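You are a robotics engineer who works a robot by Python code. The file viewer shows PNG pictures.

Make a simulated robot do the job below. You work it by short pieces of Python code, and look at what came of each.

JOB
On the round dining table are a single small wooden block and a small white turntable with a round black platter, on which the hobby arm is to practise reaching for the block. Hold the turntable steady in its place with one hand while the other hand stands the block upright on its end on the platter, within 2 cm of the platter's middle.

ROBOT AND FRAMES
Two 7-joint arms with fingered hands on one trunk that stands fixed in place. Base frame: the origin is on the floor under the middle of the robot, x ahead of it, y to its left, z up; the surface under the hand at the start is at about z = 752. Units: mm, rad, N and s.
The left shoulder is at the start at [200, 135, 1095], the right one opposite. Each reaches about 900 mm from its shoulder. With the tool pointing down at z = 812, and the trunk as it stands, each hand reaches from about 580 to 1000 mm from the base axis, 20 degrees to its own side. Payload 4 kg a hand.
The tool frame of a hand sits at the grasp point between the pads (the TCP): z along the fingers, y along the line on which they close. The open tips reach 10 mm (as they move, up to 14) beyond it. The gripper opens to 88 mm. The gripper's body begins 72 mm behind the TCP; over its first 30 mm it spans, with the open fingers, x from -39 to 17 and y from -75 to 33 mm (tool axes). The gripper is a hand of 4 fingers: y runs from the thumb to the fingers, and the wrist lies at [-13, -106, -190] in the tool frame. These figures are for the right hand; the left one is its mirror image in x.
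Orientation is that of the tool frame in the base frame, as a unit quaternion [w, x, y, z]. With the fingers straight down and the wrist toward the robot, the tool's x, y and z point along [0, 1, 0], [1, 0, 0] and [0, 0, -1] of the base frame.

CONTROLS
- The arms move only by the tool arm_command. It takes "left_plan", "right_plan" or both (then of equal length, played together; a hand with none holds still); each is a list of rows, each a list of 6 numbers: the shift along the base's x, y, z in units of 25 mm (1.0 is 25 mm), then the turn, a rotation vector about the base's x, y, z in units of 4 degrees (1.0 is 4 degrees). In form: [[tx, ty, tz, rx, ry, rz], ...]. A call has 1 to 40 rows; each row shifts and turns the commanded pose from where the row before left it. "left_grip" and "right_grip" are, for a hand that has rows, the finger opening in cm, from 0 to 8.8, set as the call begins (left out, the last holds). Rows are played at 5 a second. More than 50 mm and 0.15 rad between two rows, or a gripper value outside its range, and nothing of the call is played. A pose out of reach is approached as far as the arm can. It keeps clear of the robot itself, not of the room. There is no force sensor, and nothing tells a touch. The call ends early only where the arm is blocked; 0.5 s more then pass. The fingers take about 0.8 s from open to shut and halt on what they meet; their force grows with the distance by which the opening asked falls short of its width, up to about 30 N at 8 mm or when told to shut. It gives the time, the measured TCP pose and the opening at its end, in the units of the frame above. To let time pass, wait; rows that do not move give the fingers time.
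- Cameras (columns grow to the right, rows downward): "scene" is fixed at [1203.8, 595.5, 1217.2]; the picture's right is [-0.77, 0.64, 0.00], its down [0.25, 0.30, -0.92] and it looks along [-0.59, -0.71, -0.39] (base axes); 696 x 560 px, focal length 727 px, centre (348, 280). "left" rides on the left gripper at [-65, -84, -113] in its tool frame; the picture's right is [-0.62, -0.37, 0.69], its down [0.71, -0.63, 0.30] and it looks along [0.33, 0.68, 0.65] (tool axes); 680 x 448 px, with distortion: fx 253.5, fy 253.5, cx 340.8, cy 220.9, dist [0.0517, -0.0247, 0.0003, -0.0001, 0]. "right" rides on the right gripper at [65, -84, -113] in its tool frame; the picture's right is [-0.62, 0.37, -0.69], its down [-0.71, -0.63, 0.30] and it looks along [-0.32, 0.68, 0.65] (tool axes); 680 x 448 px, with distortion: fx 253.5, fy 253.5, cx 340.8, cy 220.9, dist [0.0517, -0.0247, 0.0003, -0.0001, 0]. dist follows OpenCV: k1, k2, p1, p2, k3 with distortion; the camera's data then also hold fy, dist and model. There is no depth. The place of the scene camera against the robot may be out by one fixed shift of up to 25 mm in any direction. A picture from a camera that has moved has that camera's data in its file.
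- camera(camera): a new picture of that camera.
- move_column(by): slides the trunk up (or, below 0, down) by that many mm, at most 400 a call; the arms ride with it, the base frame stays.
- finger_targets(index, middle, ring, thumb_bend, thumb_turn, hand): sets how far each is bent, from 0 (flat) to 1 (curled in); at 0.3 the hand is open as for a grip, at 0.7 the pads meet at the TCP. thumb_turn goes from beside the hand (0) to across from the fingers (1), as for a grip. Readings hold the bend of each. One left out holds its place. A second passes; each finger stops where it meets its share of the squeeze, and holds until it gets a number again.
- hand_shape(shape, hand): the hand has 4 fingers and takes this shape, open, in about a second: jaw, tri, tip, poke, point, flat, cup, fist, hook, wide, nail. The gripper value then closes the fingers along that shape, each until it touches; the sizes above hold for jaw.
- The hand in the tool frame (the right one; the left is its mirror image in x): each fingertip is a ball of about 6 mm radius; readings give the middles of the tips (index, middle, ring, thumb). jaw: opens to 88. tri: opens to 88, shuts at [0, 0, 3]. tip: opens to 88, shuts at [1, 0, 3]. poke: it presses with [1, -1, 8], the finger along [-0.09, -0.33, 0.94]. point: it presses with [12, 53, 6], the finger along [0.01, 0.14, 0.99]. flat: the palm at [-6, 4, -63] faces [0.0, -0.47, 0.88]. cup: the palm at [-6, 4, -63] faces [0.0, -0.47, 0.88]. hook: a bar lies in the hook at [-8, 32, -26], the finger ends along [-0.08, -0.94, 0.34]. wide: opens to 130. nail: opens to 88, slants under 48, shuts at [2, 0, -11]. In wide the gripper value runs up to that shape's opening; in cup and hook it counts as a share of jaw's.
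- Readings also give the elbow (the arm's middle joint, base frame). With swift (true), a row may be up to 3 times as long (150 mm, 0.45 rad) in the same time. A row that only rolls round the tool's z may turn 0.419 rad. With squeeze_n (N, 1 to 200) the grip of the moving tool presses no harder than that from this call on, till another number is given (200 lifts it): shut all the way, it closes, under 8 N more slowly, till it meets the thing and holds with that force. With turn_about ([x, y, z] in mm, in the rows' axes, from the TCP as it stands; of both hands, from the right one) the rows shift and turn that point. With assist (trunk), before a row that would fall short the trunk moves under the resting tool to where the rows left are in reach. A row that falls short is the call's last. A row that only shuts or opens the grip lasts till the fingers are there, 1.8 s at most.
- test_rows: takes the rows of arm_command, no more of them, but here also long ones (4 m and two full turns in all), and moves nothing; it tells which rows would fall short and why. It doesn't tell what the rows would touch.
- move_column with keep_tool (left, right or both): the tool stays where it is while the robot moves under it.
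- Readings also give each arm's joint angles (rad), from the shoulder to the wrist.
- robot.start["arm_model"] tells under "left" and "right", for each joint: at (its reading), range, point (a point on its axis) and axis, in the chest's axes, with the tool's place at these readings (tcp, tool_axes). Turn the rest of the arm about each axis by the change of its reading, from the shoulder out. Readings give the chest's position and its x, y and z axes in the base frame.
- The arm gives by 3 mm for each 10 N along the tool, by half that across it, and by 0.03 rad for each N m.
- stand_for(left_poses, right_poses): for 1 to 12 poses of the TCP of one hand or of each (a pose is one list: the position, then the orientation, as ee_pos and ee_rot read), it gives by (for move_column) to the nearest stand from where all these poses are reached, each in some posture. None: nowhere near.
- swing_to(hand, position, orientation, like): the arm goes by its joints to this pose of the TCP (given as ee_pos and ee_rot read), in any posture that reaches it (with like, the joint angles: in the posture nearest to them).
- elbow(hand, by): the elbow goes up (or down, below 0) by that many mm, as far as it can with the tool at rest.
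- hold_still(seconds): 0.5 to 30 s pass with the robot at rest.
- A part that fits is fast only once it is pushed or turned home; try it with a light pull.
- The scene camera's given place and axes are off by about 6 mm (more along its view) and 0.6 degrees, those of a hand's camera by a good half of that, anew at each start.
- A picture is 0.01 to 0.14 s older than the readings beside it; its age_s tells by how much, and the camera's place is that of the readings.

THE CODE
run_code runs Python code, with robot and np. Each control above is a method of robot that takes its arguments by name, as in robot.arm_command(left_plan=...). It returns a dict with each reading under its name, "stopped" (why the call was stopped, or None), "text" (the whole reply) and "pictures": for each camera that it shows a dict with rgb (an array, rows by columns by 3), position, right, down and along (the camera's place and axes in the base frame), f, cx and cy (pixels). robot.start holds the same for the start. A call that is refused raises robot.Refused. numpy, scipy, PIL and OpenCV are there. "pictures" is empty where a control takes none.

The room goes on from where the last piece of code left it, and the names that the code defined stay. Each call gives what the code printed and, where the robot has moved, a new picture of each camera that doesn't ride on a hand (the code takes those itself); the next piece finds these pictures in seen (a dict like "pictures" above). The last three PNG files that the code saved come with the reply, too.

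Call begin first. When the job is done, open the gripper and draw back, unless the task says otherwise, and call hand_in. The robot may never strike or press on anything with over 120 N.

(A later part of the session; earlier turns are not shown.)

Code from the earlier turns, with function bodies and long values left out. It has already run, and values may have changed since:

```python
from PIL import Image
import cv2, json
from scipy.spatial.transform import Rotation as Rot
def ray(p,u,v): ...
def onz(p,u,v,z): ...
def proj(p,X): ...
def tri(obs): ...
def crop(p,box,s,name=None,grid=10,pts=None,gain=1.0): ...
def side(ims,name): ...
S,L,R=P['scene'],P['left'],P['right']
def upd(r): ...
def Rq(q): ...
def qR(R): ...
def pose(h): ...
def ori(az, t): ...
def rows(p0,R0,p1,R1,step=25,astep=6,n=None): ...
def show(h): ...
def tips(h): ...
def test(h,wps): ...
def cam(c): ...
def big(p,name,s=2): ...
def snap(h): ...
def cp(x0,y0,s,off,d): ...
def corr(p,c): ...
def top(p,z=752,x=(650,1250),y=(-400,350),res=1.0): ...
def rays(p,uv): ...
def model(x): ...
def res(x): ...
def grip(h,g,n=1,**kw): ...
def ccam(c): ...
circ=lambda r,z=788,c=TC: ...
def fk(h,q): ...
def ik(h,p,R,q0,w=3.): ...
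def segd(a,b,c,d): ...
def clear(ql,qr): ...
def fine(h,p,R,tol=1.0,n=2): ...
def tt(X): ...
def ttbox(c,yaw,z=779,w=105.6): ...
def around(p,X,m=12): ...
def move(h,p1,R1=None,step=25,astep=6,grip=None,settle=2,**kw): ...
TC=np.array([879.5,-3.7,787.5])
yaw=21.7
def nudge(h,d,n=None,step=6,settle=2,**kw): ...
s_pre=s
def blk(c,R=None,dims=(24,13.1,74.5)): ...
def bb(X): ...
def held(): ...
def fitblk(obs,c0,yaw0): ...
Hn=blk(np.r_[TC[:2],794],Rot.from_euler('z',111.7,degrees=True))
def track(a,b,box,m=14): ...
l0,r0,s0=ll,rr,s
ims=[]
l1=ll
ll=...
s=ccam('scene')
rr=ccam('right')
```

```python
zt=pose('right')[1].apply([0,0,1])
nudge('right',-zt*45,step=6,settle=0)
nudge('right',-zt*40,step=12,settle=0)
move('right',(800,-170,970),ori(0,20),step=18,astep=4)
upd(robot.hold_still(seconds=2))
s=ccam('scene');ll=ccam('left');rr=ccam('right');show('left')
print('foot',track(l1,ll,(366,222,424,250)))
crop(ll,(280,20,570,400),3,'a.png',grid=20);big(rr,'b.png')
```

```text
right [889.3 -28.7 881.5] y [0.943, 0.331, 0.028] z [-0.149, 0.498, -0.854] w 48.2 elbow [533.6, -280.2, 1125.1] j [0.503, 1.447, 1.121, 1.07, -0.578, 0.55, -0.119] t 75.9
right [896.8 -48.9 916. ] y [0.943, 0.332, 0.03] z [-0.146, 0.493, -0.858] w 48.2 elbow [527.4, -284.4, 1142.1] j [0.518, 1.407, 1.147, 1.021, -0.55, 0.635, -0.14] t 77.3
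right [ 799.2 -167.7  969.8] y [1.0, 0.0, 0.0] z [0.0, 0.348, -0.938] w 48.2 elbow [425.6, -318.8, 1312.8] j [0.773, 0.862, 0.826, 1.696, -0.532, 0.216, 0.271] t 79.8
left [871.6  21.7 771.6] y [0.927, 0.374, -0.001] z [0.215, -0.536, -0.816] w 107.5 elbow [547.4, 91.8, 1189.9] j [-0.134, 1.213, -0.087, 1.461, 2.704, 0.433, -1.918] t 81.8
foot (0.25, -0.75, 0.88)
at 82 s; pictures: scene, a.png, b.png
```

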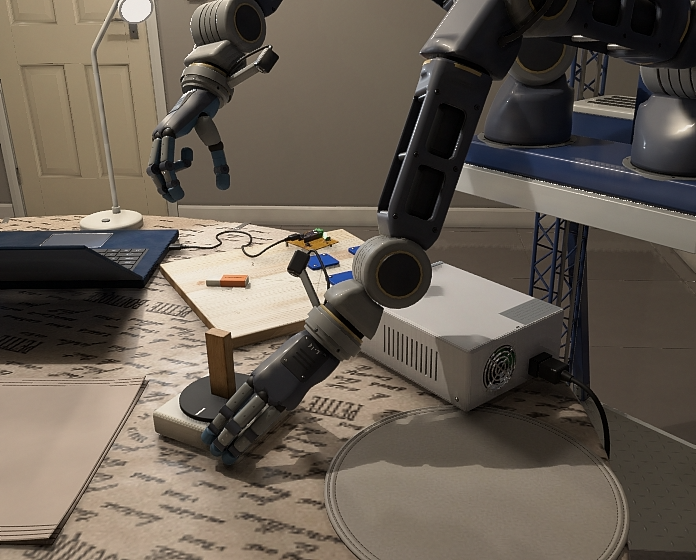

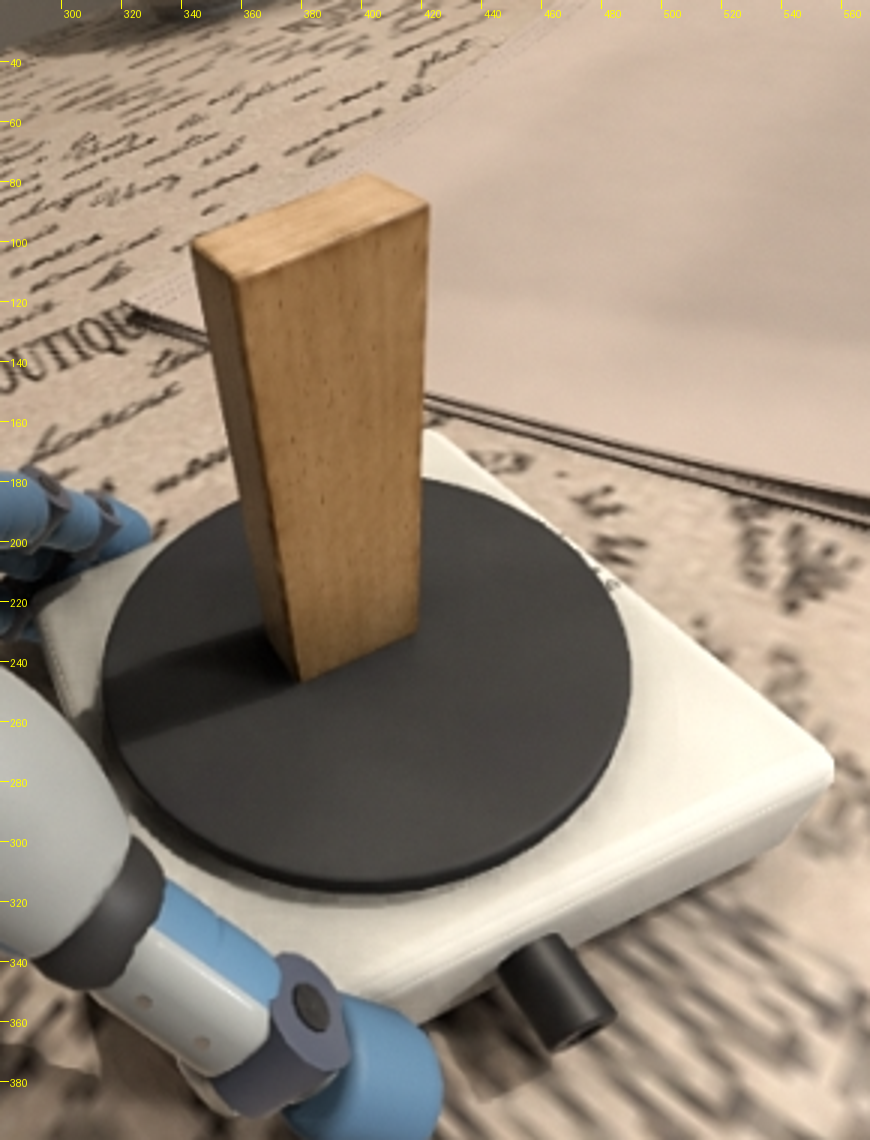

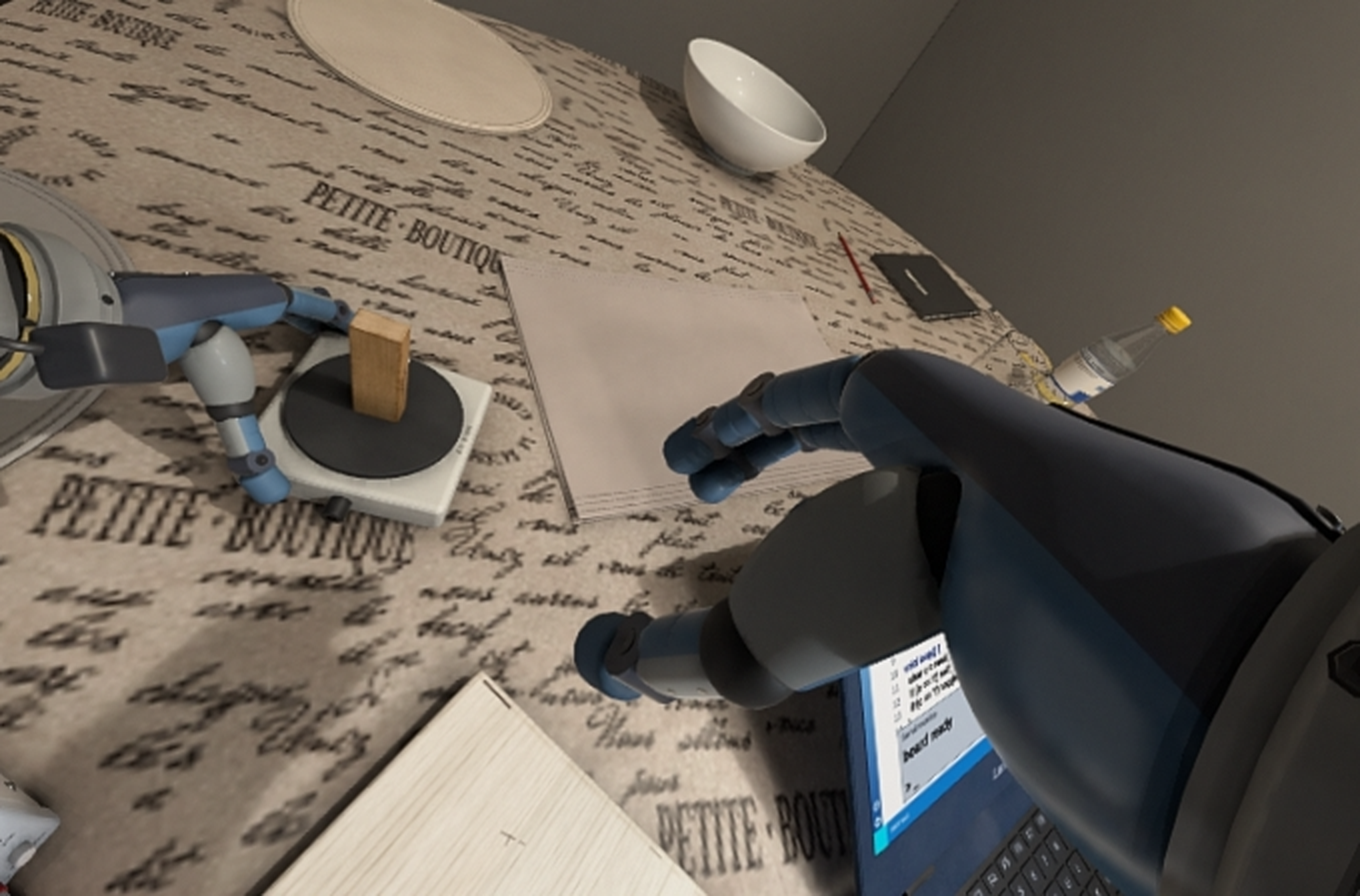

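```python
for g in (11.3,12.1,13.0): grip('left',g,3)
s=ccam('scene');print('block in scene',track(seen['scene'],s,(204,325,236,398),8))
zt=pose('left')[1].apply([0,0,1])
nudge('left',-zt*42,step=6,settle=0)
nudge('left',-zt*60,step=15,settle=0)
move('left',(800,190,980),ori(10,-25),step=20,astep=4)
upd(robot.hold_still(seconds=2))
s=ccam('scene');ll=ccam('left');rr=ccam('right')
Hn=blk(TC,Rot.from_euler('z',111.7,degrees=True));pts=np.r_[Hn,circ(47,787.5,TC)]
for p,n in((s,'a.png'),(ll,'b.png'),(rr,'c.png')):
    bx=around(p,np.r_[pts,ttbox(TC,yaw)],10);print(bx);crop(p,bx,7,n,pts=proj(p,pts))
```

```text
left w 112.4 [0.21, 0.22, 0.2, 0.0, 1.0] [[-5.9, 61.7, -5.5], [7.8, 62.3, -2.5], [22.6, 62.0, -6.1], [-2.4, -63.8, -6.4]] None
left w 122.0 [0.17, 0.19, 0.16, 0.0, 1.0] [[-5.1, 66.4, -9.0], [9.1, 66.3, -7.4], [23.7, 67.9, -10.8], [-0.5, -68.0, -11.1]] None
left w 129.3 [0.13, 0.15, 0.12, 0.0, 1.0] [[-4.7, 69.7, -11.8], [9.5, 71.8, -10.8], [22.6, 71.3, -14.5], [0.5, -70.9, -14.0]] None
block in scene (0.0, 0.0, 1.0)
left [860.9  45.  804. ] y [0.927, 0.376, -0.0] z [0.217, -0.537, -0.815] w 129.5 elbow [537.7, 106.6, 1221.1] j [-0.091, 1.115, -0.082, 1.562, 2.632, 0.449, -1.894] t 88.3
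left [848.4  75.3 853.3] y [0.927, 0.376, -0.0] z [0.217, -0.537, -0.815] w 129.5 elbow [520.6, 138.4, 1263.1] j [0.007, 0.976, -0.026, 1.67, 2.527, 0.417, -1.878] t 89.7
left [799.7 191.9 979.4] y [0.986, 0.169, -0.007] z [0.065, -0.415, -0.908] w 129.5 elbow [436.4, 227.0, 1356.1] j [0.401, 0.668, 0.192, 1.726, 1.204, 0.319, -1.059] t 92.0
(142, 317, 301, 450)
(455, 158, 622, 290)
(103, 143, 254, 265)
at 94 s; pictures: scene, a.png, b.png, c.png
```

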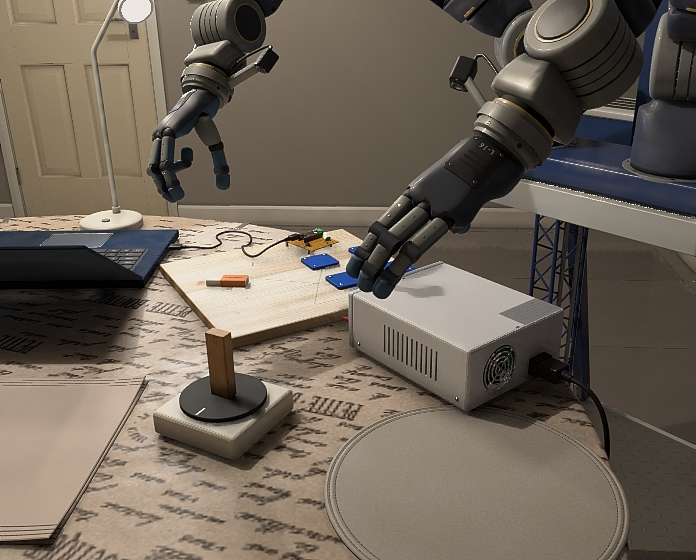

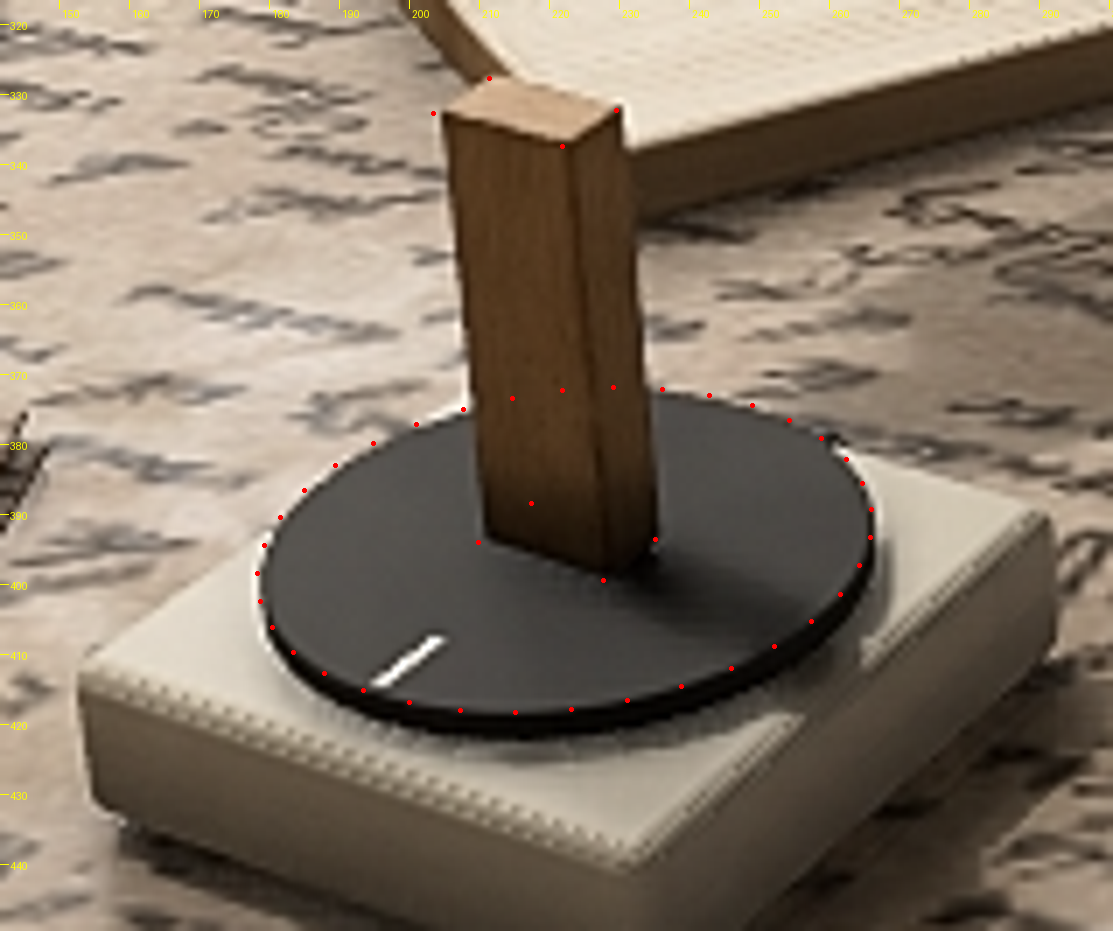

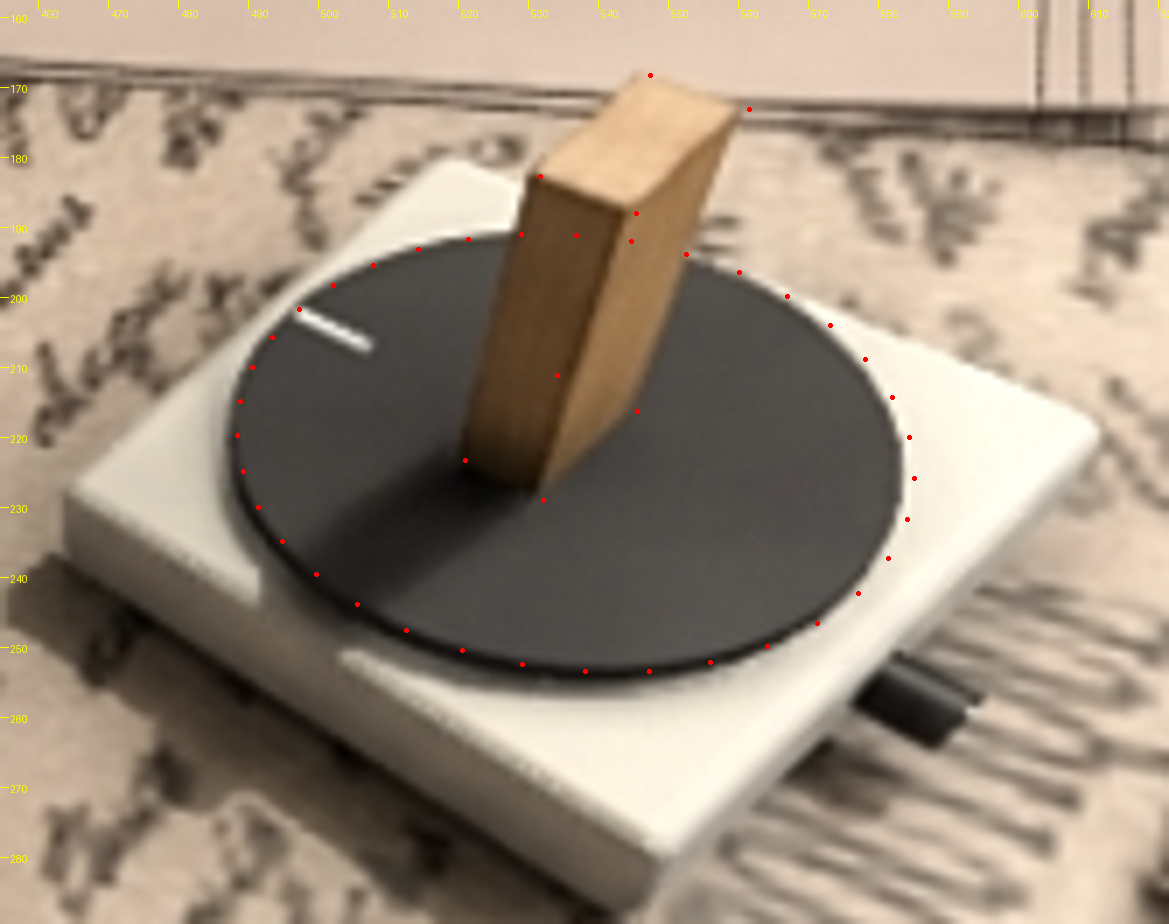

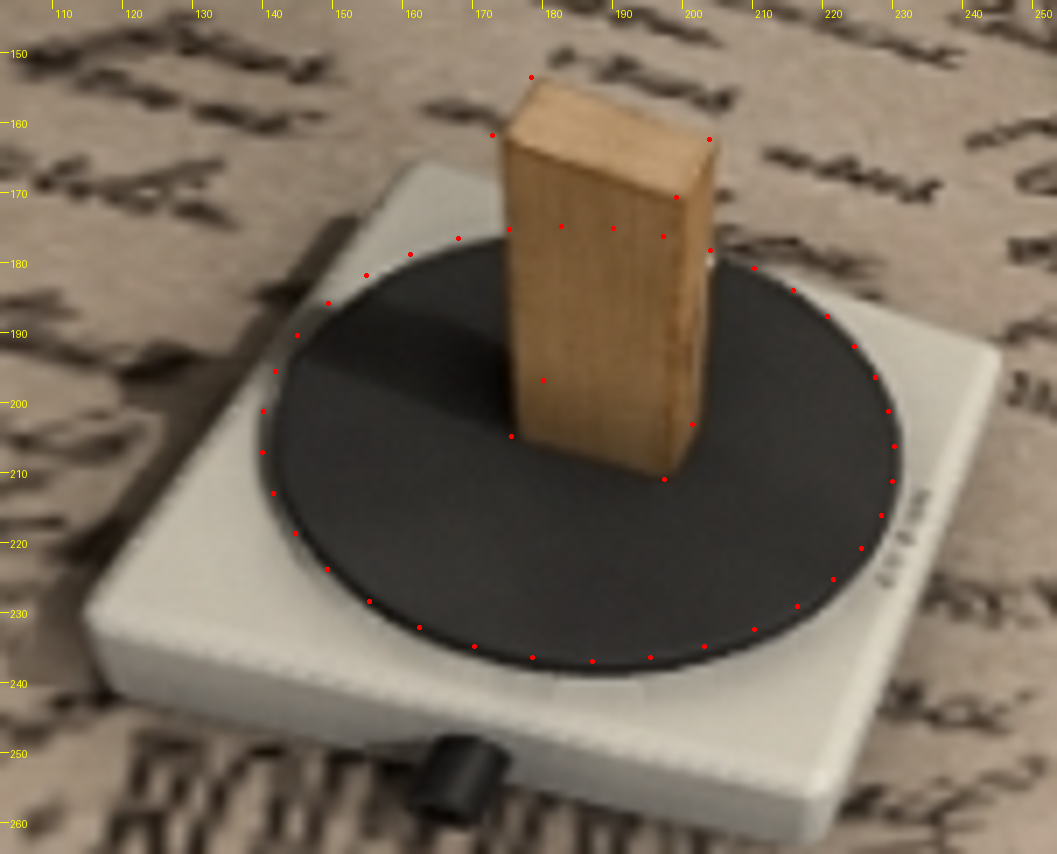

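```python
grip('right',8.8,3)
s=cam('scene')
d2=np.abs(s['rgb'].astype(int)-S['rgb'].astype(int)).sum(2)
Image.fromarray(np.clip(d2*2,0,255).astype(np.uint8)).save('a.png')
print('turntable since before the hold',track(s_pre,s,(150,405,200,445),8))
```

```text
right w 83.3 [0.3, 0.3, 0.95, 0.33, 0.97] [[7.1, 48.8, 2.1], [-7.0, 49.9, 3.3], [-20.7, -5.7, -47.0], [-0.5, -50.0, 0.8]] None
turntable since before the hold (0.25, -0.75, 0.99)
at 100 s; pictures: scene, a.png
```

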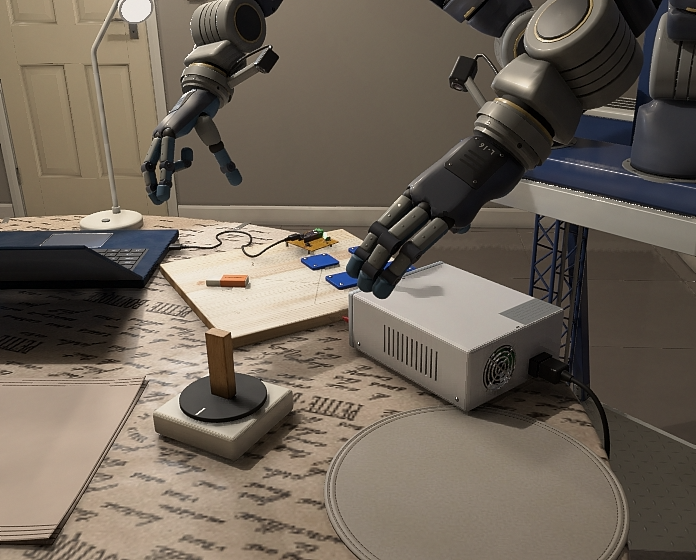

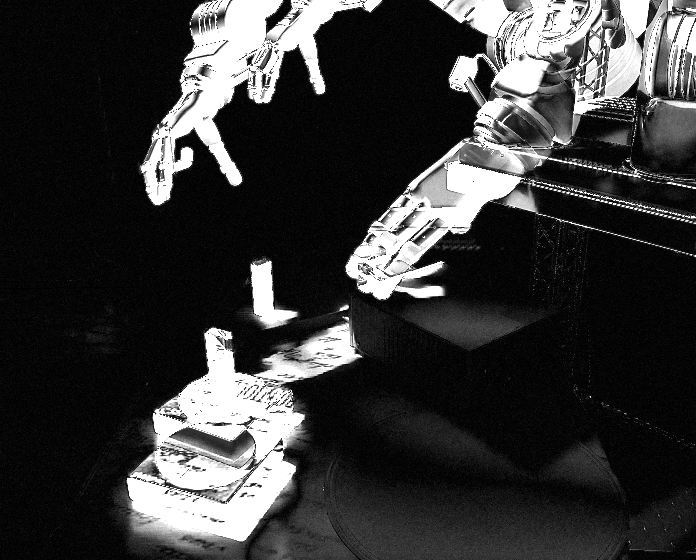

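Request:
hand_in()

```text
Handed in.
```

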